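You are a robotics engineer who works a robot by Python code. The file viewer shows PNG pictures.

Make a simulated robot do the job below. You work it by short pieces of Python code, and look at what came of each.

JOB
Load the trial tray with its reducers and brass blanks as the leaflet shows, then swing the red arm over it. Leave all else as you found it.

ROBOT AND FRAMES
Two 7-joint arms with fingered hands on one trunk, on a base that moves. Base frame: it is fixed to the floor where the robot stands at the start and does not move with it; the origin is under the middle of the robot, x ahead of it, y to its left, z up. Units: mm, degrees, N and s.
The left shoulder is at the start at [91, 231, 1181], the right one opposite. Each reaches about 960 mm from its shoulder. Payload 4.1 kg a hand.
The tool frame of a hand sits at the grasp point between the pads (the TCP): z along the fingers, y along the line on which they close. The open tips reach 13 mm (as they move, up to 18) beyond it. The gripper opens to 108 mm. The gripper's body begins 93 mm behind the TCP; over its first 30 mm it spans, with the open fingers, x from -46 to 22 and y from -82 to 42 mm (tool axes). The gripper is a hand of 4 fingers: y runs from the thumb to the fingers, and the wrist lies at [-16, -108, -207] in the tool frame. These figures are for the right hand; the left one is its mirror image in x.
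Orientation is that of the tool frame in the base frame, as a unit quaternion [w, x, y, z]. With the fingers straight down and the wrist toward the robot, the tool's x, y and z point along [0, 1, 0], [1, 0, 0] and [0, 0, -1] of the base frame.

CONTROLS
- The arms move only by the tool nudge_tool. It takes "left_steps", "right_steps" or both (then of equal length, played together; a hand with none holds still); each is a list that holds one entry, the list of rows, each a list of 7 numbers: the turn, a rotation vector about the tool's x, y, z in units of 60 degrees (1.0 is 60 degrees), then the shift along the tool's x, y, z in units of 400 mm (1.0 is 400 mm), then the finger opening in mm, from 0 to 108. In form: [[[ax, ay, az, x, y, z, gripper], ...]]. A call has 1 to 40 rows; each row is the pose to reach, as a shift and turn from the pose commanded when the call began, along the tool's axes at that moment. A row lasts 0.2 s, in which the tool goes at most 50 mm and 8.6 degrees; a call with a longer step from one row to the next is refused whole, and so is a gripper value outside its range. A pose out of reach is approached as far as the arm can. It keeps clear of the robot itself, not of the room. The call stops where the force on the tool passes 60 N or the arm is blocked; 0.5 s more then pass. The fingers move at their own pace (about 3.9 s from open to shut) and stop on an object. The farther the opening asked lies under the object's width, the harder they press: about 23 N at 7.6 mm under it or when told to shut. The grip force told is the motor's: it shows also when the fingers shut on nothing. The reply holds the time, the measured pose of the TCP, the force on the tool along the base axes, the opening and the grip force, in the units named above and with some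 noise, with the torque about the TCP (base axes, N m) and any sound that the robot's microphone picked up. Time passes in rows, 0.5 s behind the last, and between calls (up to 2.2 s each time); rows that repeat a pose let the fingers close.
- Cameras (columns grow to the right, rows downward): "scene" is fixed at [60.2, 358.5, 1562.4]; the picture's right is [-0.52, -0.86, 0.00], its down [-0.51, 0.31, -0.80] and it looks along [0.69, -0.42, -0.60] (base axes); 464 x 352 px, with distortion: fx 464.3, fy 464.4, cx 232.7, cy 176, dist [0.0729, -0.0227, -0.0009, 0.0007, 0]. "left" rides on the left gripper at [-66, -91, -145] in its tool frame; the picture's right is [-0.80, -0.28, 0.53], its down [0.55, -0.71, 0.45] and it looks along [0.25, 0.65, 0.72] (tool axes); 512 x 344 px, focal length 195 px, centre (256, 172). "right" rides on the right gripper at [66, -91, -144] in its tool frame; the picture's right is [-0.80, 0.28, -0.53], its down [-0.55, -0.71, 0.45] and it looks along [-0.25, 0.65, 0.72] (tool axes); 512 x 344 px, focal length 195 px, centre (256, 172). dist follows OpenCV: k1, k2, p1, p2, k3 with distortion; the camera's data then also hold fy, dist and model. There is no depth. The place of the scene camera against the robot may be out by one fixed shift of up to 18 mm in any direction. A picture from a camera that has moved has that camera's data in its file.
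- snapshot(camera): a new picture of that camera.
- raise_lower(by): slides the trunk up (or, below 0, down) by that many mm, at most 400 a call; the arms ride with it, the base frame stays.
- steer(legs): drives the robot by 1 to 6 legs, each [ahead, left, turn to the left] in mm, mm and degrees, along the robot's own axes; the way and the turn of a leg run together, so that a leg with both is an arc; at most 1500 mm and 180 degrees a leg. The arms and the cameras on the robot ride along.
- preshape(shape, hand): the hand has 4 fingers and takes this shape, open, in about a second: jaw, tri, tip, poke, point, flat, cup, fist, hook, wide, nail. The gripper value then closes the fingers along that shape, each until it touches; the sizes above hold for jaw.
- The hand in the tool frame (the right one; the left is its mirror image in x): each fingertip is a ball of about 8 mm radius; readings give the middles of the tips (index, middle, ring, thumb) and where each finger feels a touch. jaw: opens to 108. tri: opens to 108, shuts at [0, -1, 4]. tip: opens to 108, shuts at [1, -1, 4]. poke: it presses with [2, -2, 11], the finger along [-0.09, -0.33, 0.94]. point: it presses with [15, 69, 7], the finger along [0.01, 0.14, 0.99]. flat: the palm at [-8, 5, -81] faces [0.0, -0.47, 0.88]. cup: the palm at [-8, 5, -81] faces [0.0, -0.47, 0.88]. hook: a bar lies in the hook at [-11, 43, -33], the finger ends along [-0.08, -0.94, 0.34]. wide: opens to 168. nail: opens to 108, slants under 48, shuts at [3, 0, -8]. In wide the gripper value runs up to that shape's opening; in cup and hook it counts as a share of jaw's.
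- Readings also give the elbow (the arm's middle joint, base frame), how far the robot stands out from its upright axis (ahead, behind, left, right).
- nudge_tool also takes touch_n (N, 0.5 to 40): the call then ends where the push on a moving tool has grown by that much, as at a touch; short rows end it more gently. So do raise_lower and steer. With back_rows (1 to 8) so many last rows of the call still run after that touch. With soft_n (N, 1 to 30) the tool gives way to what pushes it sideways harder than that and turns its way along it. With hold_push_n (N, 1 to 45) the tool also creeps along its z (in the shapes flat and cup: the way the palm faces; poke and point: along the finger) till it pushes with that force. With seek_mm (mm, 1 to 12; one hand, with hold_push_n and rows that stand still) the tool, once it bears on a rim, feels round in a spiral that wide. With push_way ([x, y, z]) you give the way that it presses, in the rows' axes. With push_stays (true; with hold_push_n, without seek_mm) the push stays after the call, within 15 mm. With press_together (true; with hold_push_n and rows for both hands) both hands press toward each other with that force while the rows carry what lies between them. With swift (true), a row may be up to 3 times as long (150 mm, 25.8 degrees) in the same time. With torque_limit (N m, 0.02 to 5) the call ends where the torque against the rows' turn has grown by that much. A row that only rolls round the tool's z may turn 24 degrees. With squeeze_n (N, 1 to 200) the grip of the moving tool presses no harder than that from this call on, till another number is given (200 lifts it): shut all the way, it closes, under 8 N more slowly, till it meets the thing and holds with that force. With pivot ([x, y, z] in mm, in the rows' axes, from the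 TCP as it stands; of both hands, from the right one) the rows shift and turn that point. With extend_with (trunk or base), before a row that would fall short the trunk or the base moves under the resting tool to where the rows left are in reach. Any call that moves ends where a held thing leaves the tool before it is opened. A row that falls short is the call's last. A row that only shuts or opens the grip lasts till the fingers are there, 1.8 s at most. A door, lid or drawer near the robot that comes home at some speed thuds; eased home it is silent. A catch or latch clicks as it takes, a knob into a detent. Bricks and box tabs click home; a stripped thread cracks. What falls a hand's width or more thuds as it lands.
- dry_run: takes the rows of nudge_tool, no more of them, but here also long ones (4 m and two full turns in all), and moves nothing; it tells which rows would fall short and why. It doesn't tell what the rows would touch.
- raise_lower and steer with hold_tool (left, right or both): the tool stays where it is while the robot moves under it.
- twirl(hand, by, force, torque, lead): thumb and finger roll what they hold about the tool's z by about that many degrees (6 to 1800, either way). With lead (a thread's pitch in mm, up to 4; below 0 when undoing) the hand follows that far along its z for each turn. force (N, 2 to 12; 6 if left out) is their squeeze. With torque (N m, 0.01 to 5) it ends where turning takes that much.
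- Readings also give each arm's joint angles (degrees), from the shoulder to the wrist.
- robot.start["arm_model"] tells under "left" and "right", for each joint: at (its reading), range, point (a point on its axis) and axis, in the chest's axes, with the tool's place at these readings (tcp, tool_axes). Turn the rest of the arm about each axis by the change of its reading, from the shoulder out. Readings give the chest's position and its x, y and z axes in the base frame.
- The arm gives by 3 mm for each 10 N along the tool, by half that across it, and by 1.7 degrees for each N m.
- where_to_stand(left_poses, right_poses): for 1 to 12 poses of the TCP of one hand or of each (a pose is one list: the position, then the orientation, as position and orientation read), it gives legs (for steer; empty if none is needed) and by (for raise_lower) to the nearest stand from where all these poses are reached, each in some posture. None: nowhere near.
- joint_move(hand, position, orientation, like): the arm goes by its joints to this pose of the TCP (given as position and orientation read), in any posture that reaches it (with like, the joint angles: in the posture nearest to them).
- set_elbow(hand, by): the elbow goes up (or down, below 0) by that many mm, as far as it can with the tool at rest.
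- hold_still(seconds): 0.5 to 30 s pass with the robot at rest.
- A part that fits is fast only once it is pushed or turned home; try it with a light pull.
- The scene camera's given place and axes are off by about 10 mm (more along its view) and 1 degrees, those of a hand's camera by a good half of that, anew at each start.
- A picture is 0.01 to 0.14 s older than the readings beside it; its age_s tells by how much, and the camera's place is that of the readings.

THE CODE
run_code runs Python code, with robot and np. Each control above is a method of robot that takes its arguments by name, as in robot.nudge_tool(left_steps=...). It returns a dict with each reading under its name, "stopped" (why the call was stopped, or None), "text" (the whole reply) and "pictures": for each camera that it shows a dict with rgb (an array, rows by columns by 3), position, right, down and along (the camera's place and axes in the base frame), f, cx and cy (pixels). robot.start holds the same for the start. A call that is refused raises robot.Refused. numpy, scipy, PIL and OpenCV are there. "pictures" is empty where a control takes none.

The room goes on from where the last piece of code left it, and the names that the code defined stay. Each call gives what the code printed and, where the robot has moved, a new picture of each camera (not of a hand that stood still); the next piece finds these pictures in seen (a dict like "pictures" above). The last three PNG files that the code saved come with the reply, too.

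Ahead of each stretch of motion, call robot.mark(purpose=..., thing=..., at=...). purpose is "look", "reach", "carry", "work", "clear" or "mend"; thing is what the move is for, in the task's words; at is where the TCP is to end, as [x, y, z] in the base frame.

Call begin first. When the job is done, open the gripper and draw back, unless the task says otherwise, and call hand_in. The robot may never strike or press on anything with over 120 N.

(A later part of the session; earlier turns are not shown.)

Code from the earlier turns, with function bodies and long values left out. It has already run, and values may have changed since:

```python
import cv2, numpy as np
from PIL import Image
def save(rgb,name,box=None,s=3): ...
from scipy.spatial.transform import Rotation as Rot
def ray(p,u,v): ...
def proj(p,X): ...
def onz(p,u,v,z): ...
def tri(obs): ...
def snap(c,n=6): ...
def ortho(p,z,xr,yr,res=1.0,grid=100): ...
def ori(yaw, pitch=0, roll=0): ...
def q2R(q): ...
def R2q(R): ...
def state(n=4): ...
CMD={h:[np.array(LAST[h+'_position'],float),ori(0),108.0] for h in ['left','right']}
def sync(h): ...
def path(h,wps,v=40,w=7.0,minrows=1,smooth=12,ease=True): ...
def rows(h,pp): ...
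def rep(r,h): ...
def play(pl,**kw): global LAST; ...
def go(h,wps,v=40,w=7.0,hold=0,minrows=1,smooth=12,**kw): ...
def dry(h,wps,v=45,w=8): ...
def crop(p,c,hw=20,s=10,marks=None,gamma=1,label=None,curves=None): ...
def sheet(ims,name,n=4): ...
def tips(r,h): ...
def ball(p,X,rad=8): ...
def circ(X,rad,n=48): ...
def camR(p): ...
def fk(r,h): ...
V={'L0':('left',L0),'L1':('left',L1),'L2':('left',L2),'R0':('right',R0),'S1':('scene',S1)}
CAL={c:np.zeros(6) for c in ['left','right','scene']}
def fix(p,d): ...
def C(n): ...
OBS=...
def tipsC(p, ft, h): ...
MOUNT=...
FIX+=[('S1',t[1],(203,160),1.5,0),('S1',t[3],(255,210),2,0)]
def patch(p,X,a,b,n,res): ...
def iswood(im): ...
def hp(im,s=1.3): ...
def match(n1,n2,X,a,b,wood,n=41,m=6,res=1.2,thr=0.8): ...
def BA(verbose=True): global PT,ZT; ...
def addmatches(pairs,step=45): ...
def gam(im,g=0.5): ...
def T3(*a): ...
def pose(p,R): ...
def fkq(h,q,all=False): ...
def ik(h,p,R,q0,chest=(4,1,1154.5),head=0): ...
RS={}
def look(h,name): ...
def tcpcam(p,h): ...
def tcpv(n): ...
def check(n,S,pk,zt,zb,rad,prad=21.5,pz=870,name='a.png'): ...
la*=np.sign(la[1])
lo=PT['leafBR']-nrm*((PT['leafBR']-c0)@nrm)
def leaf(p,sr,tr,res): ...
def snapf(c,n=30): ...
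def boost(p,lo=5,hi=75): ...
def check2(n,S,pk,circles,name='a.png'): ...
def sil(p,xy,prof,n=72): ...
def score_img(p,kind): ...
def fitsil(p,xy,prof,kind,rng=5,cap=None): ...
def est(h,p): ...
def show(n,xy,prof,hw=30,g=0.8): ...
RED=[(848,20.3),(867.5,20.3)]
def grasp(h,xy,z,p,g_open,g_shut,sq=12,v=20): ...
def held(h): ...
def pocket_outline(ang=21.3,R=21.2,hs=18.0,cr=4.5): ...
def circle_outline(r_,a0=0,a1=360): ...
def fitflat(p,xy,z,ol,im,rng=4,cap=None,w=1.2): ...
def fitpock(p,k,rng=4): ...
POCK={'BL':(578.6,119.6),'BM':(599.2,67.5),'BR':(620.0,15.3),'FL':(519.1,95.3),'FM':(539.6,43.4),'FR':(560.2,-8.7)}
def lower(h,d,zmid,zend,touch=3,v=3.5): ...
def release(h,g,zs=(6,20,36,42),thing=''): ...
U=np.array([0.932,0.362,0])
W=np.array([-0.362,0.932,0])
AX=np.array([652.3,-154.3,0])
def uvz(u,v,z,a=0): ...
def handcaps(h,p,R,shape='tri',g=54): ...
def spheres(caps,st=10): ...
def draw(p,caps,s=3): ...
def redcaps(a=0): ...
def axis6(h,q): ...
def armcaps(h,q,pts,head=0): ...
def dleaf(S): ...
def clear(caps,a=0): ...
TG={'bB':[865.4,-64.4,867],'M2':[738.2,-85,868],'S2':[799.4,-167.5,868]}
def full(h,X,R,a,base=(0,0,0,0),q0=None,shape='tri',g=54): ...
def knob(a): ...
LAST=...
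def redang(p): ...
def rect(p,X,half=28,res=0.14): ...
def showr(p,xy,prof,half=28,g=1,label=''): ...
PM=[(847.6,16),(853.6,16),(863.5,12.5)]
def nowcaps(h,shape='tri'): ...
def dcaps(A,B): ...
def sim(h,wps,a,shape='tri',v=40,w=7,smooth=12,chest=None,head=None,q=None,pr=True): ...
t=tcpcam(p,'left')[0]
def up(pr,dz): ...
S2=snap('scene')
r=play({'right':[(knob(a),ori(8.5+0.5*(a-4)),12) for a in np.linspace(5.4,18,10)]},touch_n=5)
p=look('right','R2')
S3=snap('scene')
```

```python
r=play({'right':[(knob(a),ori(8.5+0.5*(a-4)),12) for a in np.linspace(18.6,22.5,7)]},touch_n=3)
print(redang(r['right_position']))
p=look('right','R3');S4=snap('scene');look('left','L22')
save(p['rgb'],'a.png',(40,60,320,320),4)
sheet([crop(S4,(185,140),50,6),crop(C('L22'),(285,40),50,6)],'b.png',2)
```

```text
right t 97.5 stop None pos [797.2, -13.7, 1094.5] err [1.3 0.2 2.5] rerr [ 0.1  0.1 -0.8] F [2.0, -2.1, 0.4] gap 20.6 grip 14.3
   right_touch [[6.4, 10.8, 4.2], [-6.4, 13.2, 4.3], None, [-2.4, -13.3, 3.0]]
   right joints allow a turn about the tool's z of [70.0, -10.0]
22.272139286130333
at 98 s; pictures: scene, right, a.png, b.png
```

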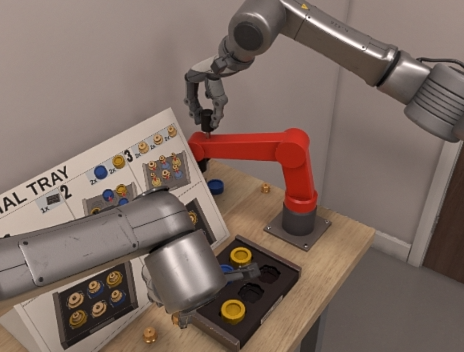

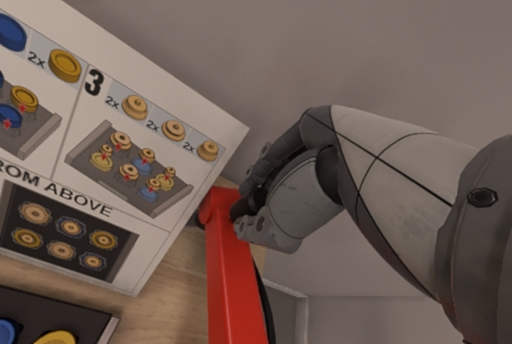

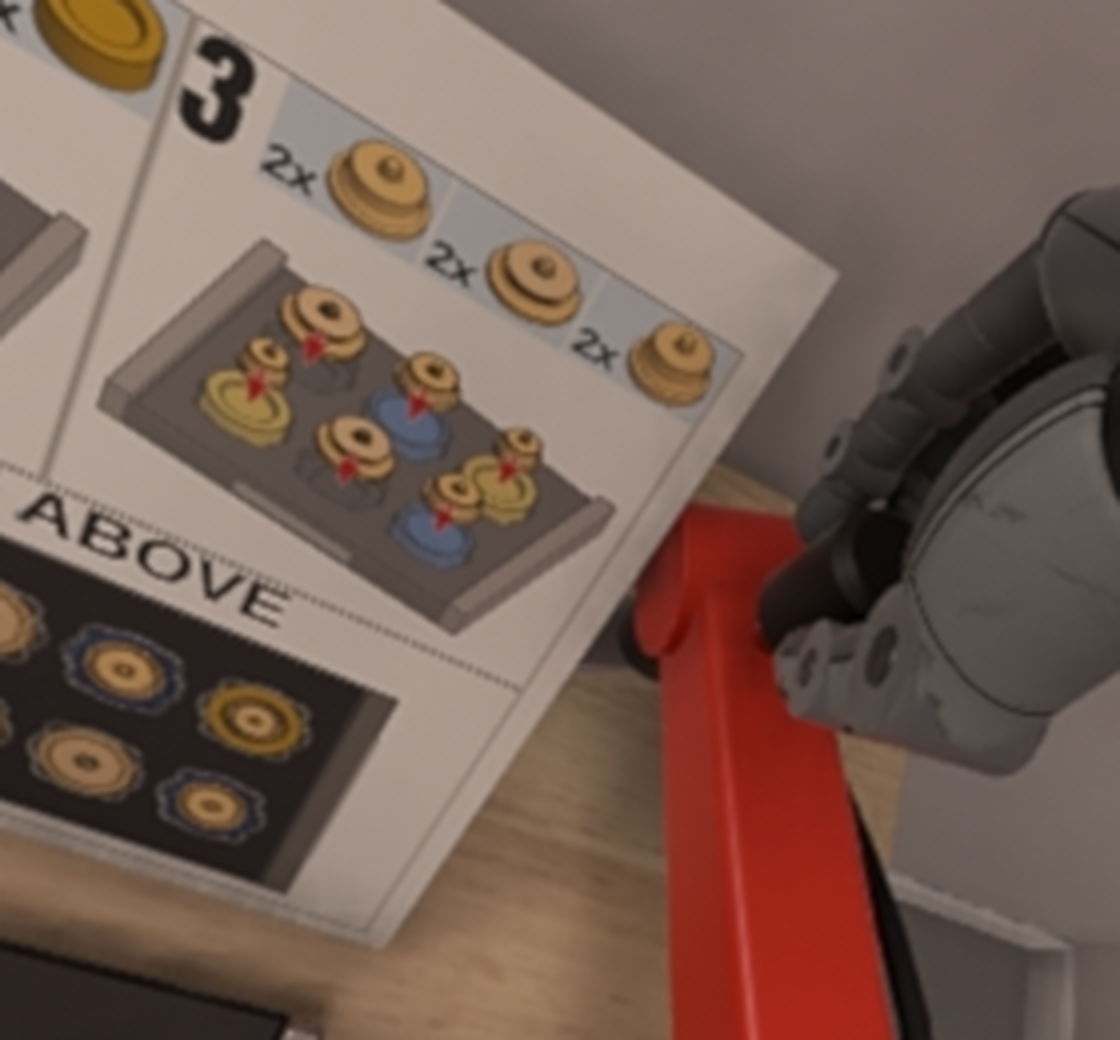

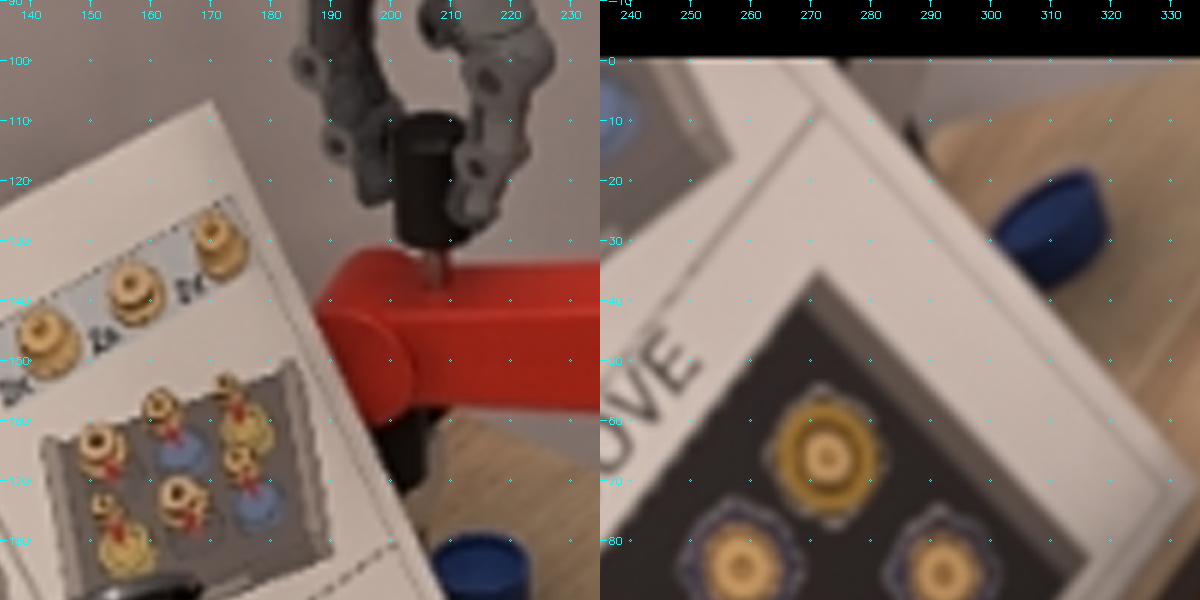

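```python
A0=22.3
qR=np.array(LAST['right_joint angles'])
for roll in (0,4,8):
    print(roll,[(y,clear(handcaps('right',TG['bB'],ori(y,0,roll),g=52),A0).round().tolist()) for y in range(40,125,10)])
TG['S2']=[801.3,-168.5,865]
for base in [(0,0,0,0),(0,0,100,0),(60,-150,0,0),(60,-150,100,0),(100,-250,0,0),(100,-250,100,0),(130,-330,60,0),(60,-150,60,21),(100,-250,60,21)]:
    print(base)
    for k,X,ys in [('bB',TG['bB'],(55,65,75)),('S2',TG['S2'],(65,80)),('FR',[560,-9,886],(0,21,45)),('BR',[620,15,897],(0,21))]:
        for y in ys:
            q,e,mg,c=full('right',X,ori(y),A0,base,g=52)
            print('  ',k,y,'e',round(e),'margin',round(mg),np.round(c),q)
```

```text
84.0, 77.0]), (70, [5.0, 80.0, 79.0]), (80, [0.0, 77.0, 79.0]), (90, [-3.0, 74.0, 80.0]), (100, [-5.0, 72.0, 82.0]), (110, [-6.0, 70.0, 73.0]), (120, [-7.0, 69.0, 57.0])]
4 [(40, [-20.0, 79.0, 70.0]), (50, [-5.0, 91.0, 72.0]), (60, [12.0, 90.0, 76.0]), (70, [10.0, 86.0, 75.0]), (80, [5.0, 82.0, 74.0]), (90, [0.0, 79.0, 74.0]), (100, [-3.0, 76.0, 75.0]), (110, [-6.0, 73.0, 61.0]), (120, [-5.0, 71.0, 43.0])]
8 [(40, [-12.0, 86.0, 69.0]), (50, [4.0, 99.0, 71.0]), (60, [21.0, 96.0, 73.0]), (70, [15.0, 92.0, 70.0]), (80, [9.0, 88.0, 69.0]), (90, [4.0, 84.0, 69.0]), (100, [-1.0, 80.0, 64.0]), (110, [-5.0, 76.0, 47.0]), (120, [-3.0, 73.0, 29.0])]
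(0, 0, 0, 0)
   bB 55 e 92 margin 0 [-59.] [  88.8   33.7 -103.4   55.6  -90.1   21.7 -172. ]
   bB 65 e 113 margin 0 [-58.] [  93.1   33.6 -113.6   59.6  -90.1   12.5 -172. ]
   bB 75 e 133 margin 0 [-64.] [  98.5   31.6 -126.7   62.5  -90.2    0.4 -172. ]
   S2 65 e 102 margin 0 [8.] [  98.7   45.2 -126.2   75.   -90.2    3.8 -172. ]
   S2 80 e 0 margin 0 [47.] [  89.9   19.1 -141.6   13.6 -163.7  -72.5  -86.9]
   FR 0 e 0 margin 35 [81.] [  95.9   37.9  -93.9  108.9 -123.6   72.2  -79. ]
   FR 21 e 0 margin 34 [84.] [  87.4   44.3  -85.8  110.2 -125.5   62.5 -104.9]
   FR 45 e 0 margin 38 [51.] [  94.3   47.7  -98.3  105.6 -111.6   36.5 -133. ]
   BR 0 e 0 margin 44 [44.] [  95.8   34.7  -92.3   95.7 -119.9   68.2  -89. ]
   BR 21 e 0 margin 38 [44.] [  76.3   38.6  -68.6   97.4 -126.    69.1 -122.8]
(0, 0, 100, 0)
   bB 55 e 93 margin 0 [-59.] [  83.    27.4 -110.    48.2  -90.1   13.1 -172. ]
   bB 65 e 113 margin 0 [-63.] [  86.8   27.  -120.    51.7  -90.2    4.6 -172. ]
   bB 75 e 49 margin 0 [3.] [  82.8    6.6 -142.7    6.8 -164.   -51.9  -80.6]
   S2 65 e 0 margin 3 [37.] [  85.7   18.9 -143.    22.9 -160.6  -52.3  -81.7]
   S2 80 e 13 margin 0 [49.] [  80.2   14.8 -140.8    7.  -164.   -67.1  -90.9]
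   FR 0 e 0 margin 30 [81.] [  88.7   31.8 -100.3  104.1 -133.9   68.5  -72.9]
   FR 21 e 0 margin 27 [84.] [  78.8   39.2  -89.9  105.9 -137.5   59.1 -100.9]
   FR 45 e 0 margin 39 [54.] [  82.7   42.6  -97.2  101.1 -125.5   35.7 -128.5]
   BR 0 e 0 margin 35 [44.] [  89.4   29.   -98.4   91.2 -128.5   63.1  -82.7]
   BR 21 e 0 margin 35 [44.] [  83.7   34.9  -92.7   92.5 -129.3   51.5 -107.4]
(60, -150, 0, 0)
   bB 55 e 60 margin 0 [-18.] [  88.5   22.2  -94.7   51.9  -90.    30.2 -172. ]
   bB 65 e 84 margin 0 [-34.] [  91.6   23.4 -101.8   56.7  -90.1   23.3 -172. ]
   bB 75 e 106 margin 0 [-44.] [  95.8   23.5 -110.9   60.8  -90.1   14.4 -172. ]
   S2 65 e 66 margin 0 [25.] [  93.6   38.4 -107.6   76.   -90.1   19.9 -172. ]
   S2 80 e 0 margin 4 [63.] [ 106.6   16.3 -143.    49.8 -156.7  -46.1  -85.6]
   FR 0 e 0 margin 38 [81.] [ 104.9   14.6  -94.9   97.8 -116.2   76.1  -67.7]
   FR 21 e 0 margin 42 [84.] [ 100.4   20.8  -91.9  102.4 -122.5   66.5  -86.7]
   FR 45 e 0 margin 42 [66.] [  94.7   26.8  -89.   102.3 -120.1   52.1 -115.8]
   BR 0 e 0 margin 37 [44.] [ 101.7   13.7  -91.2   85.3 -116.1   74.6  -80.1]
   BR 21 e 0 margin 42 [44.] [  99.5   19.2  -90.6   89.4 -118.1   61.9  -98.4]
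(60, -150, 100, 0)
   bB 55 e 64 margin 0 [-24.] [  83.    16.4 -102.    44.9  -90.1   21.2 -172. ]
   bB 65 e 86 margin 0 [-38.] [  86.1   17.2 -109.6   49.4  -90.1   14.5 -172. ]
   bB 75 e 105 margin 0 [-46.] [  89.9   16.8 -118.7   53.   -90.2    6.2 -172. ]
   S2 65 e 64 margin 0 [28.] [  88.8   31.2 -116.4   68.5  -90.1    9.5 -172. ]
   S2 80 e 0 margin 4 [63.] [  95.    11.3 -142.8   39.3 -157.4  -45.1  -88.6]
   FR 0 e 0 margin 31 [81.] [  97.3    8.3 -101.9   92.6 -124.7   72.4  -62.8]
   FR 21 e 0 margin 32 [84.] [  93.6   14.6  -99.6   97.6 -132.5   62.6  -80.5]
   FR 45 e 0 margin 32 [69.] [  85.2   21.9  -92.9   97.8 -132.1   49.8 -112.7]
   BR 0 e 0 margin 31 [44.] [  95.7    7.8  -99.    80.3 -122.3   68.6  -74.8]
   BR 21 e 0 margin 37 [44.] [  93.2   13.6  -97.5   84.8 -126.7   56.7  -92.5]
(100, -250, 0, 0)
   bB 55 e 46 margin 0 [-4.] [  89.1   11.9  -90.8   45.2  -90.    34.  -172. ]
   bB 65 e 70 margin 0 [-12.] [  91.4   13.9  -96.3   50.8  -90.    28.2 -172. ]
   bB 75 e 93 margin 0 [-23.] [  94.6   15.  -103.4   55.6  -90.1   21.1 -172. ]
   S2 65 e 45 margin 0 [37.] [  91.2   30.   -98.7   72.4  -90.    27.8 -172. ]
   S2 80 e 80 margin 0 [48.] [  99.8   28.7 -113.6   77.5  -90.1   13.  -172. ]
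   FR 0 e 0 margin 23 [81.] [ 110.4   -0.3  -93.9   84.  -109.8   76.3  -67. ]
   FR 21 e 0 margin 29 [84.] [ 105.9    5.6  -91.4   90.6 -117.8   67.7  -83.4]
   FR 45 e 0 margin 35 [70.] [ 100.1   11.6  -88.8   92.9 -118.9   54.8 -109.3]
   BR 0 e 0 margin 22 [44.] [ 107.3   -1.2  -91.7   71.3 -110.3   74.7  -79.2]
   BR 21 e 0 margin 28 [44.] [ 100.5    4.8  -85.9   78.1 -118.2   67.5  -97.8]
(100, -250, 100, 0)
   bB 55 e 52 margin 0 [-8.] [  83.2    6.4  -98.2   38.4  -90.1   25.1 -172. ]
   bB 65 e 74 margin 0 [-19.] [  85.7    8.  -104.4   43.8  -90.1   19.5 -172. ]
   bB 75 e 94 margin 0 [-26.] [  88.9    8.6 -111.7   48.1  -90.2   12.6 -172. ]
   S2 65 e 45 margin 0 [37.] [  86.9   23.5 -108.2   65.5  -90.1   17.3 -172. ]
   S2 80 e 76 margin 0 [51.] [  94.6   21.  -122.7   69.6  -90.1    3.2 -172. ]
   FR 0 e 0 margin 17 [81.] [  97.5   -5.7  -96.9   79.  -121.8   76.7  -65.5]
   FR 21 e 0 margin 23 [84.] [  96.6   -0.2  -97.3   85.6 -127.6   65.2  -79.8]
   FR 45 e 0 margin 29 [70.] [  92.2    6.3  -95.3   88.1 -129.4   50.9 -104.6]
   BR 0 e 0 margin 16 [44.] [  96.3   -6.5  -94.6   66.2 -120.5   72.6  -77.3]
   BR 21 e 0 margin 22 [44.] [  95.5   -0.8  -95.4   72.9 -123.3   59.9  -92.1]
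(130, -330, 60, 0)
   bB 55 e 46 margin 0 [-4.] [  86.4   -0.9  -93.    33.4  -90.    30.3 -172. ]
   bB 65 e 67 margin 0 [-6.] [  88.3    1.6  -98.1   39.7  -90.1   25.4 -172. ]
   bB 75 e 89 margin 0 [-12.] [  90.9    3.1 -104.2   45.   -90.1   19.4 -172. ]
   S2 65 e 33 margin 0 [37.] [  87.9   18.   -99.5   63.3  -90.1   26.2 -172. ]
   S2 80 e 67 margin 0 [59.] [  94.7   17.6 -111.3   68.8  -90.1   14.2 -172. ]
   FR 0 e 0 margin 8 [81.] [ 102.2  -15.3  -90.4   66.4 -117.4   80.   -71.2]
   FR 21 e 0 margin 14 [84.] [ 100.7   -9.4  -90.8   74.7 -122.1   68.7  -85. ]
   FR 45 e 0 margin 20 [70.] [  98.1   -3.5  -91.1   78.7 -122.    53.5 -107.1]
   BR 0 e 0 margin 6 [44.] [ 100.8  -17.2  -88.3   52.1 -117.3   75.9  -83.4]
   BR 21 e 0 margin 12 [44.] [  99.6  -10.8  -89.3   61.1 -118.8   63.8  -97.4]
(60, -150, 60, 21)
   bB 55 e 33 margin 0 [-4.] [  77.7   49.6  -96.1   65.7  -90.    26.1 -172. ]
   bB 65 e 56 margin 0 [5.] [  83.1   49.7 -106.4   69.3  -90.1   18.4 -172. ]
   bB 75 e 77 margin 0 [-8.] [  89.5   48.1 -119.2   72.3  -90.2    8.3 -172. ]
   S2 65 e 43 margin 0 [37.] [  88.3   62.7 -119.6   86.3  -90.2    9.6 -172. ]
   S2 80 e 0 margin 2 [63.] [ 101.9   45.2 -145.1   72.9 -154.9  -30.7  -98.2]
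   FR 0 e 0 margin 32 [81.] [  96.9   31.4 -104.5  111.9 -123.    80.1  -49.6]
   FR 21 e 0 margin 27 [84.] [  90.1   39.3  -98.   117.4 -133.6   74.2  -70.4]
   FR 45 e 0 margin 25 [62.] [  74.8   48.2  -82.3  118.5 -136.2   64.3 -106.2]
   BR 0 e 0 margin 38 [44.] [  94.8   33.8 -100.8  101.8 -122.    76.8  -62. ]
   BR 21 e 0 margin 34 [44.] [  88.9   40.8  -94.6  106.7 -130.    68.5  -82.2]
(100, -250, 60, 21)
   bB 55 e 15 margin 0 [-4.] [  77.9   39.3  -91.2   59.9  -90.    31.4 -172. ]
   bB 65 e 39 margin 0 [8.] [  81.7   40.3  -98.9   64.2  -90.1   25.1 -172. ]
   bB 75 e 62 margin 0 [3.] [  86.5   40.2 -108.5   67.9  -90.1   17.2 -172. ]
   S2 65 e 21 margin 0 [37.] [  82.8   55.4 -105.6   84.   -90.1   19.9 -172. ]
   S2 80 e 52 margin 0 [59.] [  95.4   50.6 -126.9   87.1  -90.2    3.5 -172. ]
   FR 0 e 0 margin 35 [81.] [ 101.3   16.  -103.5   98.1 -115.    79.6  -49.2]
   FR 21 e 0 margin 38 [84.] [  97.6   22.2 -100.4  105.  -126.1   73.1  -65.1]
   FR 45 e 0 margin 31 [69.] [  88.2   30.8  -92.2  108.8 -133.4   63.8  -92.7]
   BR 0 e 0 margin 38 [44.] [  99.    18.4 -100.9   88.5 -115.3   77.2  -61. ]
   BR 21 e 0 margin 40 [44.] [  95.4   24.7  -97.5   95.1 -124.1   68.7  -77.3]
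at 98 s; pictures: none, as the robot has not moved
```

```python
lo0=lo.copy();lo=lo0+6*la
res=[]
qs=[np.array([75,50,-75,75,-100,45,-150.])]
for hd in (20,35,50):
  for bx,by in [(60,-200),(100,-300),(160,-300),(140,-380),(200,-380),(180,-460),(240,-460)]:
    for dz in (-80,0):
        base=(bx,by,dz,hd);o=[]
        for k,X,R in [('bB',TG['bB'],ori(63,0,4)),('bBup',np.add(TG['bB'],[0,-60,40]),ori(63,0,4)),('S2',TG['S2'],ori(68)),('FR',[560,-9,886],ori(25,0,4)),('BR',[620,15,897],ori(25))]:
            q,e,mg,c=full('right',X,R,A0,base,qs[0],g=52);o.append((round(mg) if e<1 else -round(e),round(c[0])))
        print(base,round(bx*U[0]+by*U[1]),o)
print(robot.where_to_stand(right_poses=[pose(TG['bB'],ori(63,0,4)),pose(TG['S2'],ori(68)),pose([560,-9,886],ori(25)),pose([620,15,897],ori(25))])['text'])
```

```text
(60, -200, -80, 20) -16 [(-59, 14), (-66, 42), (-54, 36), (30, 79), (43, 43)]
(60, -200, 0, 20) -16 [(-58, 13), (-63, 43), (-48, 41), (31, 79), (44, 43)]
(100, -300, -80, 20) -15 [(-42, 14), (-44, 49), (-29, 42), (43, 79), (47, 43)]
(100, -300, 0, 20) -15 [(-42, 14), (-42, 49), (-26, 42), (44, 79), (45, 43)]
(160, -300, -80, 20) 41 [(-19, 14), (-21, 49), (-8, 42), (38, 76), (43, 43)]
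(160, -300, 0, 20) 41 [(-19, 14), (-20, 49), (-6, 42), (39, 79), (40, 43)]
(140, -380, -80, 20) -7 [(-30, 14), (-27, 49), (-11, 42), (37, 79), (35, 43)]
(140, -380, 0, 20) -7 [(-32, 14), (-27, 49), (-9, 42), (33, 79), (32, 43)]
(200, -380, -80, 20) 49 [(-6, 14), (-4, 49), (8, 42), (33, 78), (33, 43)]
(200, -380, 0, 20) 49 [(-8, 14), (-4, 49), (11, 42), (28, 79), (28, 43)]
(180, -460, -80, 20) 1 [(-25, 14), (-16, 49), (2, 42), (24, 79), (22, 43)]
(180, -460, 0, 20) 1 [(-27, 14), (-17, 49), (3, 42), (20, 79), (18, 43)]
(240, -460, -80, 20) 57 [(0, 14), (5, 49), (18, 42), (20, 79), (19, 43)]
(240, -460, 0, 20) 57 [(-3, 14), (5, 49), (22, 42), (16, 77), (15, 43)]
(60, -200, -80, 35) -16 [(-48, 14), (-57, 49), (-48, 38), (18, 70), (30, 43)]
(60, -200, 0, 35) -16 [(-46, 14), (-53, 49), (-41, 42), (18, 68), (30, 43)]
(100, -300, -80, 35) -15 [(-26, 14), (-30, 49), (-20, 42), (30, 68), (39, 43)]
(100, -300, 0, 35) -15 [(-26, 14), (-29, 49), (-16, 42), (31, 71), (43, 43)]
(160, -300, -80, 35) 41 [(-3, 14), (-9, 49), (1, 42), (26, 66), (35, 40)]
(160, -300, 0, 35) 41 [(-4, 14), (-8, 49), (5, 42), (27, 70), (37, 43)]
(140, -380, -80, 35) -7 [(-10, 14), (-11, 49), (2, 42), (39, 65), (42, 43)]
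(140, -380, 0, 35) -7 [(-11, 14), (-10, 49), (4, 42), (43, 76), (43, 43)]
(200, -380, -80, 35) 49 [(8, 14), (7, 49), (18, 42), (38, 63), (38, 43)]
(200, -380, 0, 35) 49 [(9, 14), (8, 49), (28, 42), (39, 68), (39, 43)]
(180, -460, -80, 35) 1 [(0, 14), (3, 49), (14, 42), (41, 70), (39, 43)]
(180, -460, 0, 35) 1 [(-2, 14), (3, 49), (19, 42), (37, 70), (37, 43)]
(240, -460, -80, 35) 57 [(15, 14), (16, 49), (30, 42), (35, 64), (36, 43)]
(240, -460, 0, 35) 57 [(16, 14), (19, 49), (38, 42), (31, 66), (32, 43)]
(60, -200, -80, 50) -16 [(-45, 14), (-57, 49), (-51, 32), (6, 57), (18, 43)]
(60, -200, 0, 50) -16 [(-42, 14), (-53, 49), (-41, 42), (7, 55), (18, 43)]
(100, -300, -80, 50) -15 [(-19, 14), (-27, 49), (-19, 42), (18, 56), (29, 43)]
(100, -300, 0, 50) -15 [(-18, 14), (-25, 49), (-13, 42), (19, 59), (29, 43)]
(160, -300, -80, 50) 41 [(2, 14), (-6, 49), (0, 42), (15, 61), (24, 43)]
(160, -300, 0, 50) 41 [(2, 14), (-5, 49), (8, 42), (16, 66), (25, 43)]
(140, -380, -80, 50) -7 [(1, 14), (-3, 49), (5, 42), (30, 59), (37, 43)]
(140, -380, 0, 50) -7 [(0, 14), (-2, 49), (11, 42), (31, 64), (39, 43)]
(200, -380, -80, 50) 49 [(15, 14), (11, 49), (22, 42), (28, 63), (35, 43)]
(200, -380, 0, 50) 49 [(19, 14), (14, 49), (31, 42), (29, 69), (37, 43)]
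(180, -460, -80, 50) 1 [(10, 14), (10, 49), (21, 42), (38, 62), (38, 43)]
(180, -460, 0, 50) 1 [(11, 14), (11, 49), (30, 42), (39, 66), (38, 43)]
(240, -460, -80, 50) 57 [(25, 14), (23, 49), (32, 42), (34, 55), (35, 43)]
(240, -460, 0, 50) 57 [(30, 14), (29, 49), (33, 42), (38, 68), (36, 43)]
legs: [[225.0, -150.0, 0.0]]
by: 0.0
at 98 s; pictures: scene
```

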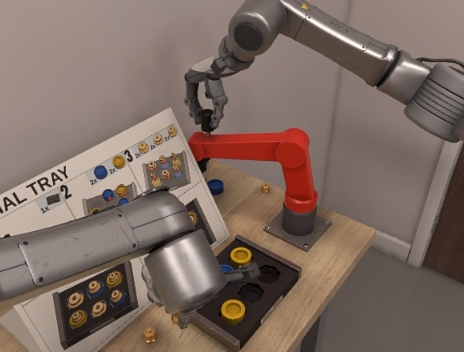

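```python
maskR=np.zeros((344,512),np.uint8)
cv2.fillPoly(maskR,[np.array([(245,170),(305,105),(340,105),(470,148),(512,130),(512,344),(465,344),(345,212),(300,262),(228,262),(228,235),(265,215),(270,190)])],1)
def simcam(h,p,R):
    Rm,tm=MOUNT[h];M=(R*Rm).as_matrix();return dict(position=np.array(p)+R.apply(tm),right=M[:,0],down=M[:,1],along=M[:,2],f=194.8,cx=256,cy=172)
G=np.array([[x,y,0] for x in range(-150,600,25) for y in range(-800,0,25) if (np.hypot(x-230,y+420)<350 or np.hypot(x-90,y+240)<340) and np.hypot(x,y)>330],float)
def vis(c):
    uv=proj(c,G);ok=((G-c['position'])@c['along']>0)&(uv[:,0]>0)&(uv[:,0]<511)&(uv[:,1]>0)&(uv[:,1]<343)
    i=np.clip(uv.astype(int),0,[511,343]);return ok&(maskR[i[:,1],i[:,0]]==0)
for P_ in ([620,-260,1140],[560,-350,1120]):
  for y,pi,ro in [(0,0,0),(-30,0,0),(-60,0,0),(-90,0,0),(-120,0,0),(0,-20,0),(-30,-20,0),(20,-25,0),(0,-25,0)]:
    R=ori(y,pi,ro);q,e,mg,_=ik('right',P_,R,qR);print(P_,y,pi,ro,vis(simcam('right',P_,R)).mean().round(2),round(e),round(mg))
sheet([ortho(C(n),0,(-400,1000),(-1400,400),3,200) for n in ('R0','L0','L17','L20')],'a.png',2)
```

```text
[620, -260, 1140] 0 0 0 0.26 0 38
[620, -260, 1140] -30 0 0 0.41 0 32
[620, -260, 1140] -60 0 0 0.78 0 23
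[620, -260, 1140] -90 0 0 0.86 0 15
[620, -260, 1140] -120 0 0 0.86 0 7
[620, -260, 1140] 0 -20 0 0.9 0 26
[620, -260, 1140] -30 -20 0 0.87 0 29
[620, -260, 1140] 20 -25 0 1.0 0 4
[620, -260, 1140] 0 -25 0 0.98 0 23
[560, -350, 1120] 0 0 0 0.39 0 30
[560, -350, 1120] -30 0 0 0.48 0 31
[560, -350, 1120] -60 0 0 0.71 0 22
[560, -350, 1120] -90 0 0 0.92 0 15
[560, -350, 1120] -120 0 0 0.87 0 9
[560, -350, 1120] 0 -20 0 0.98 0 21
[560, -350, 1120] -30 -20 0 0.93 0 29
[560, -350, 1120] 20 -25 0 1.0 0 0
[560, -350, 1120] 0 -25 0 1.0 0 19
at 98 s; pictures: a.png
```

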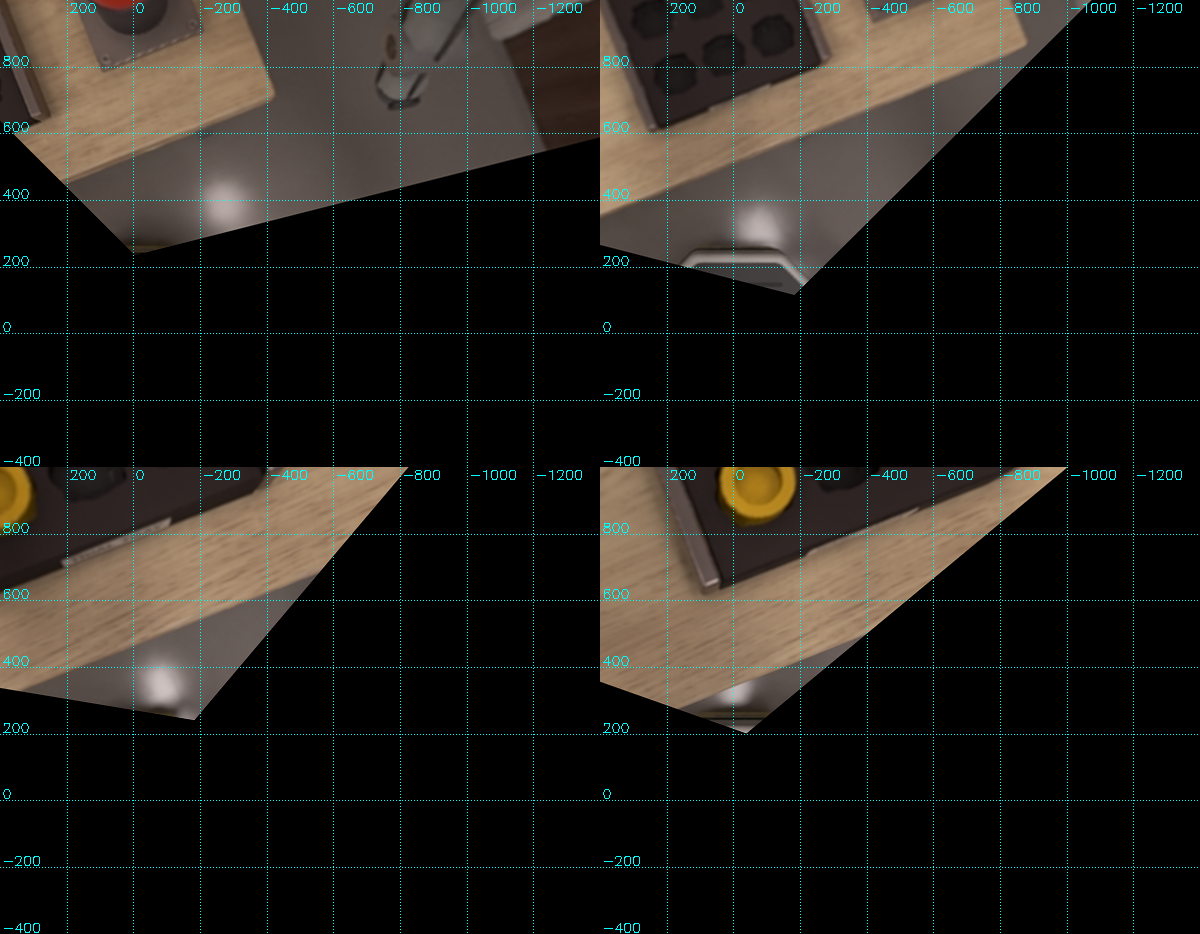

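```python
c=CMD['right'][0]
pr=[(c,CMD['right'][1],52)]+path('right',[(c+[0,0,48],None,52),(c+[-40,-50,52],None,52),([600,-280,1130],ori(5,-20),52)],smooth=6)
pl=path('left',[([495,255,935],ori(45))]);pl=[tuple(CMD['left'])]*(len(pr)-len(pl))+pl
t=robot.dry_run(right_steps=[rows('right',pr)],left_steps=[rows('left',pl)])['text'];print(t)
if 'every row' in t:
    robot.mark(purpose='clear',thing="red arm's knob",at=[600,-280,1130])
    play({'right':pr,'left':pl})
    p=look('right','R4');save(p['rgb'],'a.png',None,2)
    Image.fromarray(ortho(C('R4'),0,(-600,1000),(-1500,400),2.5,200)).save('b.png');print(LAST['right_joint angles'],LAST['left_joint angles'],LAST['stands out'])
```

```text
every row is in reach
left fingertips at the last pose, as now bent (base frame): [[513.0, 262.0, 931.0], [499.0, 275.0, 931.0], [473.0, 272.0, 1006.0], [482.0, 243.0, 932.0]]
right fingertips at the last pose, as now bent (base frame): [[608.0, -266.0, 1122.0], [611.0, -284.0, 1122.0], [618.0, -302.0, 1199.0], [576.0, -279.0, 1135.0]]
right t 102.4 stop None pos [595.2, -277.3, 1132.3] err [-4.8  2.7  2.3] rerr [ 0.1  0.2 -0.8] F [-0.3, -0.1, -0.1] gap 52.1 grip 0.1
   right joints allow a turn about the tool's z of [120.0, -20.0]
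left t 102.4 stop None pos [494.2, 256.4, 935.1] err [-0.8  1.4  0.1] rerr [-0.2 -0.2 -0. ] F [0.2, 0.3, 0.0] gap 17.7 grip 10.1
   left_touch [[-8.0, 12.0, 5.8], [5.7, 10.4, 5.2], None, [-0.7, -12.9, 2.5]]
   left joints allow a turn about the tool's z of [80.0, -260.0]
[78.4, 67.6, -43.6, 87.9, -94.3, 102.5, -148.0] [94.4, 68.5, -93.2, 128.8, -115.1, 92.6, -53.7] [676.0, 289.0, 572.0, 591.0]
at 102 s; pictures: scene, right, left, a.png, b.png
```

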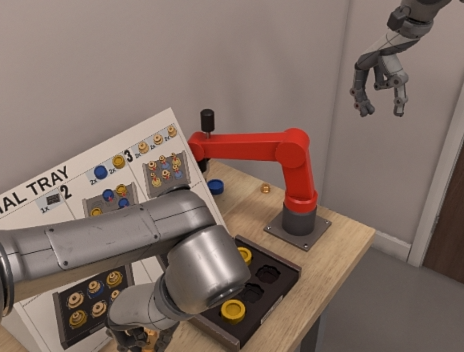

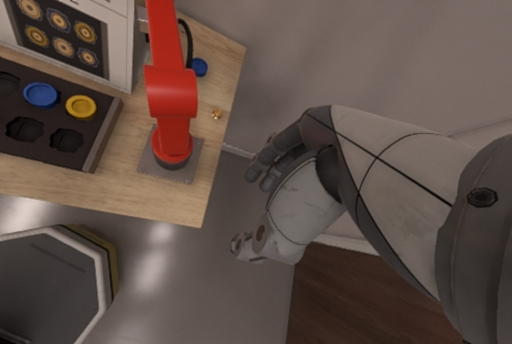

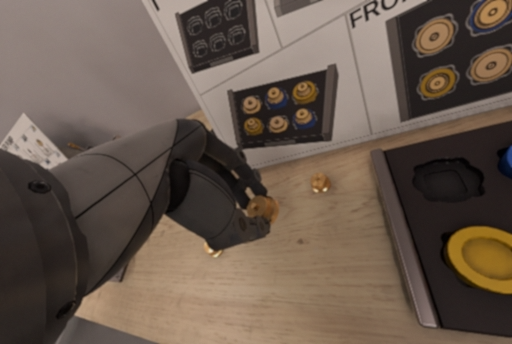

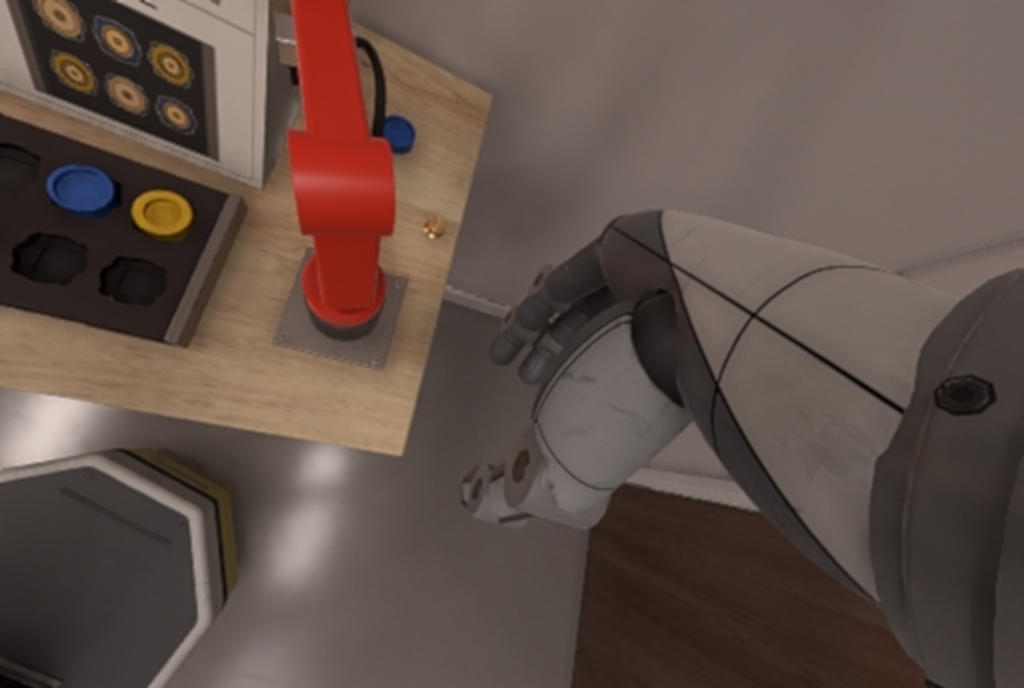

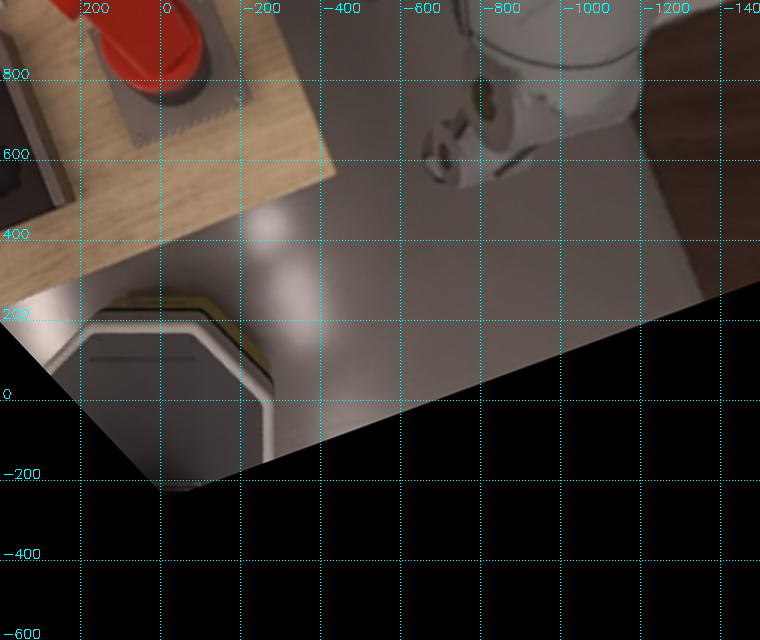

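```python
def leg(x,y,hd):
    x0,y0,h0=LAST['robot x, y, heading'];th=np.radians(hd-h0);k=2*np.sin(th/2)/th if abs(th)>1e-6 else 1
    d=Rot.from_euler('z',-np.radians(h0)-th/2).apply([x-x0,y-y0,0])/k;return [float(d[0]),float(d[1]),float(hd-h0)]
look('left','L23')
lg=leg(240,-410,38);print(lg)
robot.mark(purpose='reach',thing='blue reducer',at=[865.4,-64.4,868])
LAST=robot.steer(legs=[lg],hold_tool='left');print(LAST['text']);sync('left');sync('right')
S5=snap('scene');print(S5['position'],S5['along'])
p=look('right','R5');look('left','L24');save(p['rgb'],'a.png',None,2)
print([(k,(fitpock(C(n),k,10)[0]-POCK[k]).round(1).tolist()) for n in ('L23','L24') for k in ('BL',)])
```

```text
[93.3284438042234, -476.8957467037163, 38.2]
time_s: 113.3
left_position: [495.7, 255.0, 935.3]
left_orientation: [0.001, 0.383, 0.924, 0.001]
left_contact_force: [1.4, 0.1, -0.6]
left_moment: [-0.03, 0.01, -0.04]
left_finger_gap: 16.9
left_grip_force: 10.2
left_shape: tri
left_fingertips: [[-9.3, 16.3, 4.0], [10.5, 15.1, 4.2], [26.8, -3.9, -71.1], [-0.4, -17.4, 3.3]]
left_touch: [[-8.1, 11.8, 5.2], [5.8, 10.1, 5.0], -, [-1.5, -12.4, 4.3]]
left_joint angles: [88.2, 85.9, -95.7, 106.0, -110.9, 47.9, -121.9]
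left_elbow: [96.8, 191.1, 1270.1]
right_position: [880.3, -265.4, 1133.1]
right_orientation: [-0.071, 0.399, 0.9, -0.161]
right_contact_force: [0.2, 0.1, -0.4]
right_moment: [-0.01, -0.01, -0.01]
right_finger_gap: 52.1
right_grip_force: 0.1
right_shape: tri
right_fingertips: [[10.2, 33.7, 4.1], [-10.1, 33.7, 4.6], [-27.2, -7.1, -60.3], [-3.0, -35.6, 2.5]]
right_joint angles: [78.4, 67.6, -43.6, 88.0, -94.3, 102.5, -147.9]
right_elbow: [836.9, -598.1, 1225.3]
trunk travel left (down, up): [-661.0, 279.0]
robot x, y, heading: [241.0, -414.8, 38.4]
stands out: [676.0, 289.0, 648.0, 590.0]
chest position: [246.2, -410.2, 1153.8]
chest axes: [[0.786, 0.6182, -0.0043], [-0.6182, 0.786, -0.0004], [0.0031, 0.0029, 1.0]]
[  60.2  358.5 1562.4] [ 0.7 -0.4 -0.6]
[('BL', [-0.4, -0.2]), ('BL', [-0.2, -0.2])]
at 113 s; pictures: scene, right, a.png
```

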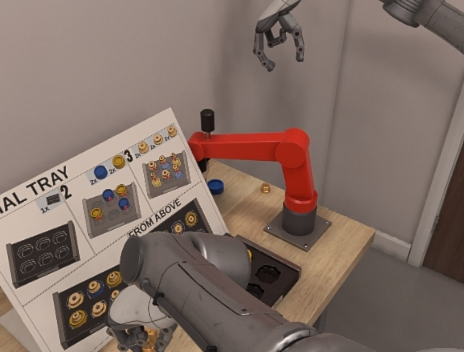

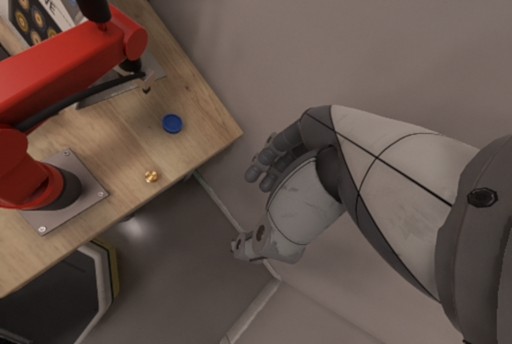

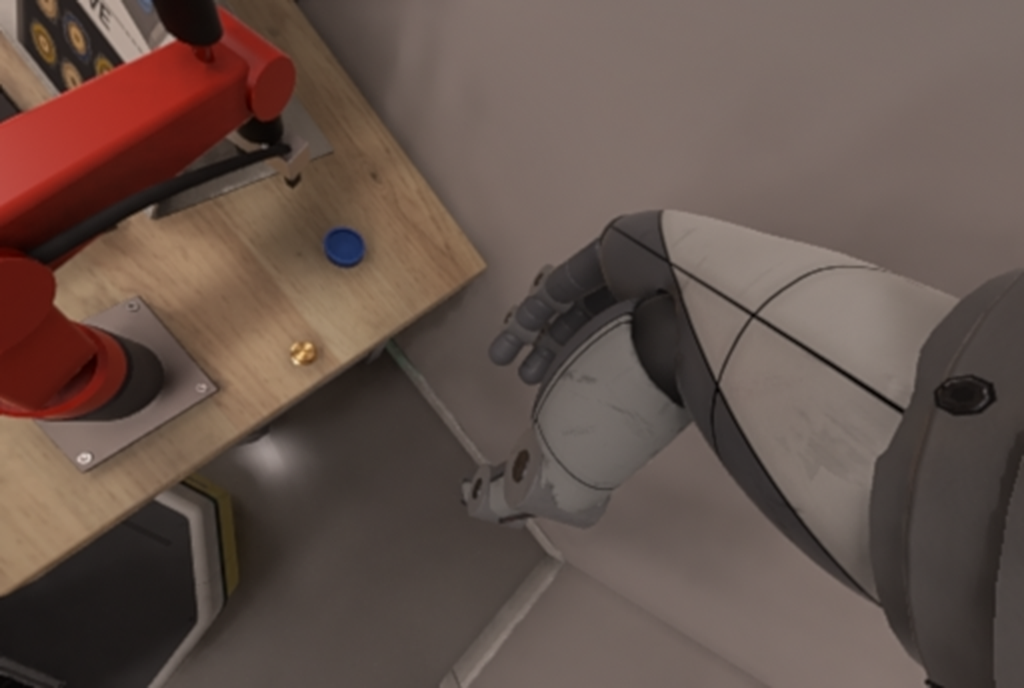

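```python
t=tipsC(V['R1'][1],RS['R1'][0]['right_fingertips'],'right');FIX+=[('R1',t[0],(252.2,174.8),1.0,1),('R1',t[1],(266.6,183.8),1.0,1)]
ims=[crop(C(n),proj(C(n),PT[k]),10,12,label=k+' '+n,marks=[proj(C(n),PT[k])]) for n in ('R4','R5') for k in ('sc1','sc2','sc3')]+[crop(C(n),proj(C(n),PT[k]),10,12,label=k+' '+n,marks=[proj(C(n),PT[k])]) for n,k in (('L6','sc1'),('L6','sc2'),('L12','sc1'),('L12','sc2'),('L18','sc1'),('L18','sc2'))]
sheet(ims,'a.png',6)
print([(k,(fitpock(C('R4'),k,6)[0]-POCK[k]).round(1).tolist()) for k in ('FM','FR')],[fitsil(C(n),TG['bB'][:2],RED,'blue') for n in ('R4','R5')])
c5=np.array([(30,258),(100,222),(150,196),(200,174),(250,157),(288,148)])/2
c4=np.array([(360,41),(371,50),(378,72),(380,100),(378,135),(385,200)])/2
d4=np.vstack([np.linspace(c4[i],c4[i+1],20) for i in range(5)])
Ra=Rot.from_euler('z',-A0,degrees=True)
for u in c5:
    b=min((tri([(C('R5'),*u),(C('R4'),*v)]) for v in d4),key=lambda z:z[1][0]);d=Ra.apply(b[0]-AX);print(round(d@U),round(d@W),round(d[2]),b[1])
Image.fromarray(draw(C('R5'),[(redcaps(A0),(0,255,0))],3)[:800,:800]).save('b.png')
```

```text
[('FM', [-2.4, -2.0]), ('FR', [-2.2, -1.4])] [array([863.4, -65.4]), array([866.2, -63.2])]
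56 -23 1055 [0.3 0.3]
87 -27 1050 [0.1 0.1]
113 -30 1045 [0.2 0.2]
143 -32 1032 [0.1 0.1]
182 -31 1005 [0.1 0.1]
218 -31 975 [1.9 1.9]
at 113 s; pictures: a.png, b.png
```

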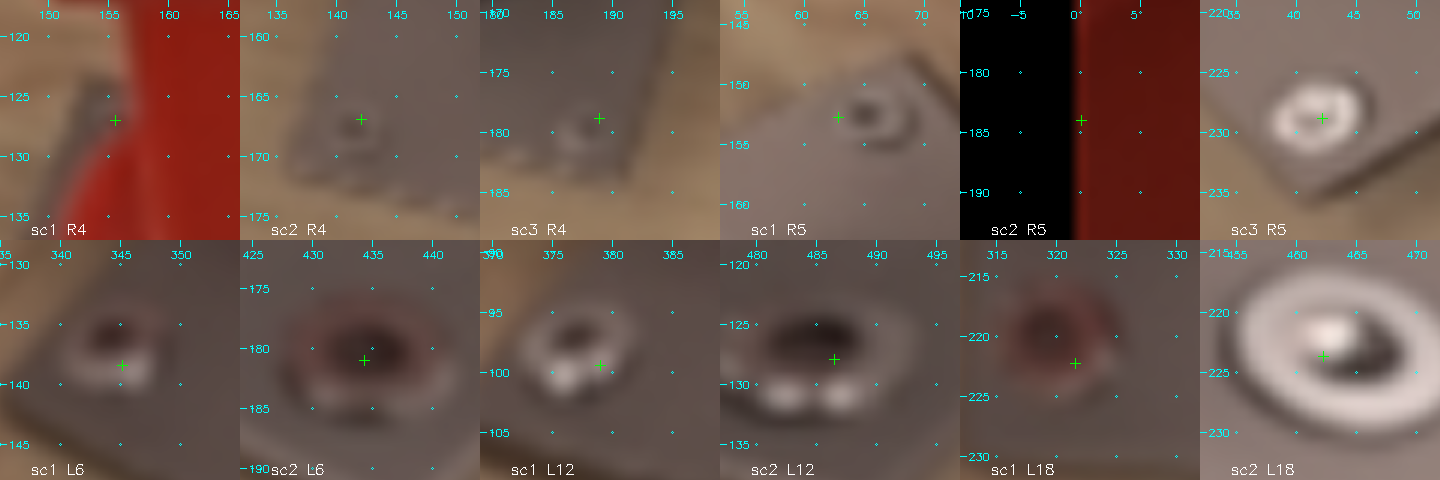

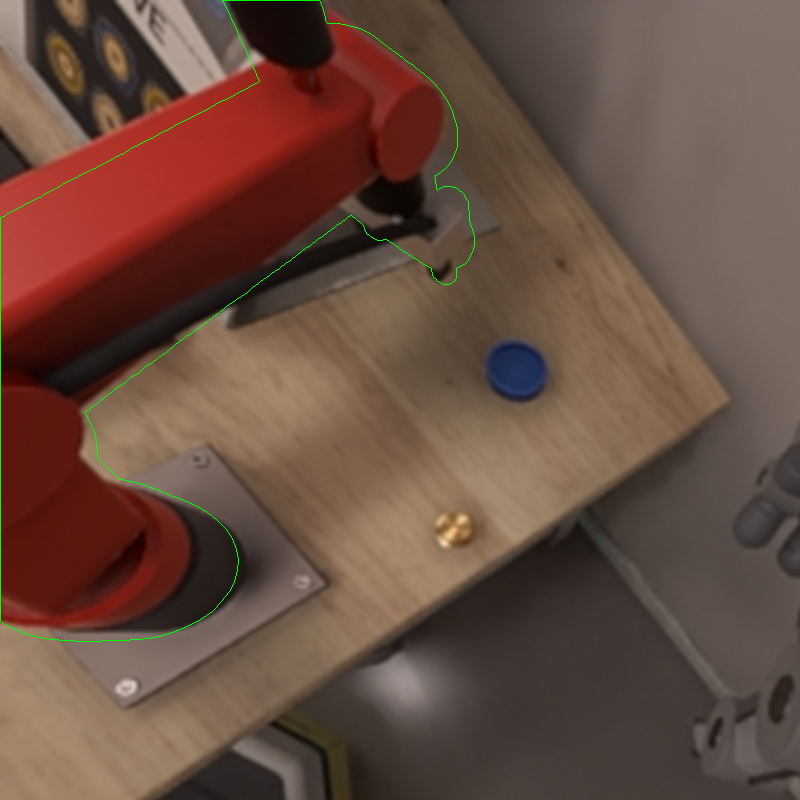

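```python
OBS['sc1'].update({'R5':(65.7,152.6),'L6':(344.3,136.6),'L12':(377,97.5)});OBS['sc2'].update({'R4':(141.6,167.6),'L6':(434.8,180.6),'L12':(484.7,127)});OBS['sc3'].update({'R4':(188,180),'R5':(41.7,228.7)})
BA()
_rc=redcaps
def redcaps(a=0):
    f=lambda *x:uvz(*x,a=a)
    return _rc(a)[:-1]+[(f(56,-24,1055),f(143,-32,1032),5),(f(143,-32,1032),f(222,-31,975),5)]
bB=np.array([865.4,-64.4])
for roll in (0,3,6):
    print(roll,[(y,[int(clear(handcaps('right',[*bB,z],ori(y,0,roll),g=50),A0)[0]) for z in (868,888)]) for y in range(56,82,4)])
Rb=ori(66,0,3)
w=[([885,-190,960],Rb,50),([872,-105,897],Rb),([*bB,888],Rb),([*bB,868],Rb)]
print(sim('right',w,A0,smooth=6));dry('right',w)
```

```text
n 265 rms 0.24 ZT 847.6 +- 1.4
left [1.16, 0.86, -8.12, 0.06, -0.02, 0.05] [0.81, 0.64, 0.97, 0.11, 0.12, 0.1]
right [5.97, 5.52, 0.27, 0.06, 0.08, 0.18] [1.27, 1.28, 2.15, 0.28, 0.28, 0.17]
scene [-7.31, 4.49, 13.45, 0.38, -0.21, 0.0] [2.86, 2.67, 1.75, 0.2, 0.21, 0.18]
0 [(56, [-3, -15]), (60, [2, -8]), (64, [7, -1]), (68, [5, 6]), (72, [3, 3]), (76, [2, 1]), (80, [0, -1])]
3 [(56, [-1, -8]), (60, [4, -1]), (64, [10, 5]), (68, [10, 9]), (72, [7, 6]), (76, [5, 3]), (80, [3, 0])]
6 [(56, [2, -1]), (60, [9, 6]), (64, [15, 13]), (68, [13, 12]), (72, [11, 9]), (76, [9, 6]), (80, [6, 3])]
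[ 881. -258. 1116.] e 0 mg 22 hand [189. 247. 116.] arm [305. 368. 120.] other 349
[ 882. -244. 1083.] e 0 mg 20 hand [169. 229. 113.] arm [276. 349. 121.] other 350
[ 883. -229. 1050.] e 0 mg 18 hand [152. 213. 110.] arm [250. 332. 122.] other 350
[ 883. -215. 1017.] e 0 mg 15 hand [135. 198. 108.] arm [225. 318. 121.] other 351
[ 884. -200.  983.] e 0 mg 11 hand [120. 186. 105.] arm [204. 307. 120.] other 351
[ 884. -181.  954.] e 0 mg 9 hand [104. 170. 102.] arm [184. 291. 115.] other 351
[ 879. -152.  932.] e 0 mg 12 hand [ 80. 148.  95.] arm [157. 259. 108.] other 350
[ 875. -124.  911.] e 0 mg 15 hand [ 52. 127.  89.] arm [132. 227. 100.] other 350
[870. -92. 894.] e 0 mg 17 hand [ 28. 104.  82.] arm [107. 193.  93.] other 350
[866. -65. 880.] e 0 mg 18 hand [11. 87. 77.] arm [ 81. 164.  87.] other 350
[865. -64. 868.] e 0 mg 19 hand [11. 90. 76.] arm [ 76. 162.  87.] other 350
[  85.6   51.4  -96.2   81.1  -93.5   33.  -153.5]
every row is in reach
right fingertips at the last pose, as now bent (base frame): [[870.0, -27.0, 863.0], [888.0, -36.0, 862.0], [890.0, -81.0, 925.0], [854.0, -96.0, 863.0]]
at 113 s; pictures: scene
```

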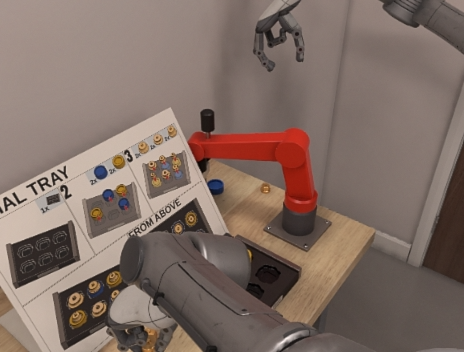

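```python
Rb=ori(67,0,3)
CMD['right'][0]=est('right',V['R5'][1])
go('right',[([885,-190,960],Rb,52),([876,-115,903],Rb),([870,-84,891],Rb)],smooth=6)
p=look('right','R6');xy=fitsil(C('R6'),bB,RED,'blue');print(xy,tcpcam(p,'right')[0],LAST['right_joint angles'])
sheet([showr(C('R6'),xy,RED,g=0.6,half=32)],'a.png',1);save(p['rgb'],'b.png',None,2.5)
```

```text
right t 115.8 stop None pos [869.8, -83.9, 890.3] err [-0.2  0.1 -0.7] rerr [-0.1 -0.2  0.2] F [0.6, -0.2, 0.3] gap 52.0 grip 0.1
   right joints allow a turn about the tool's z of [170.0, 0.0]
[866.6 -63.4] [870.4 -83.8 890.7] [59.1, 48.3, -48.3, 85.2, -113.2, 61.6, -164.4]
at 116 s; pictures: scene, right, a.png, b.png
```

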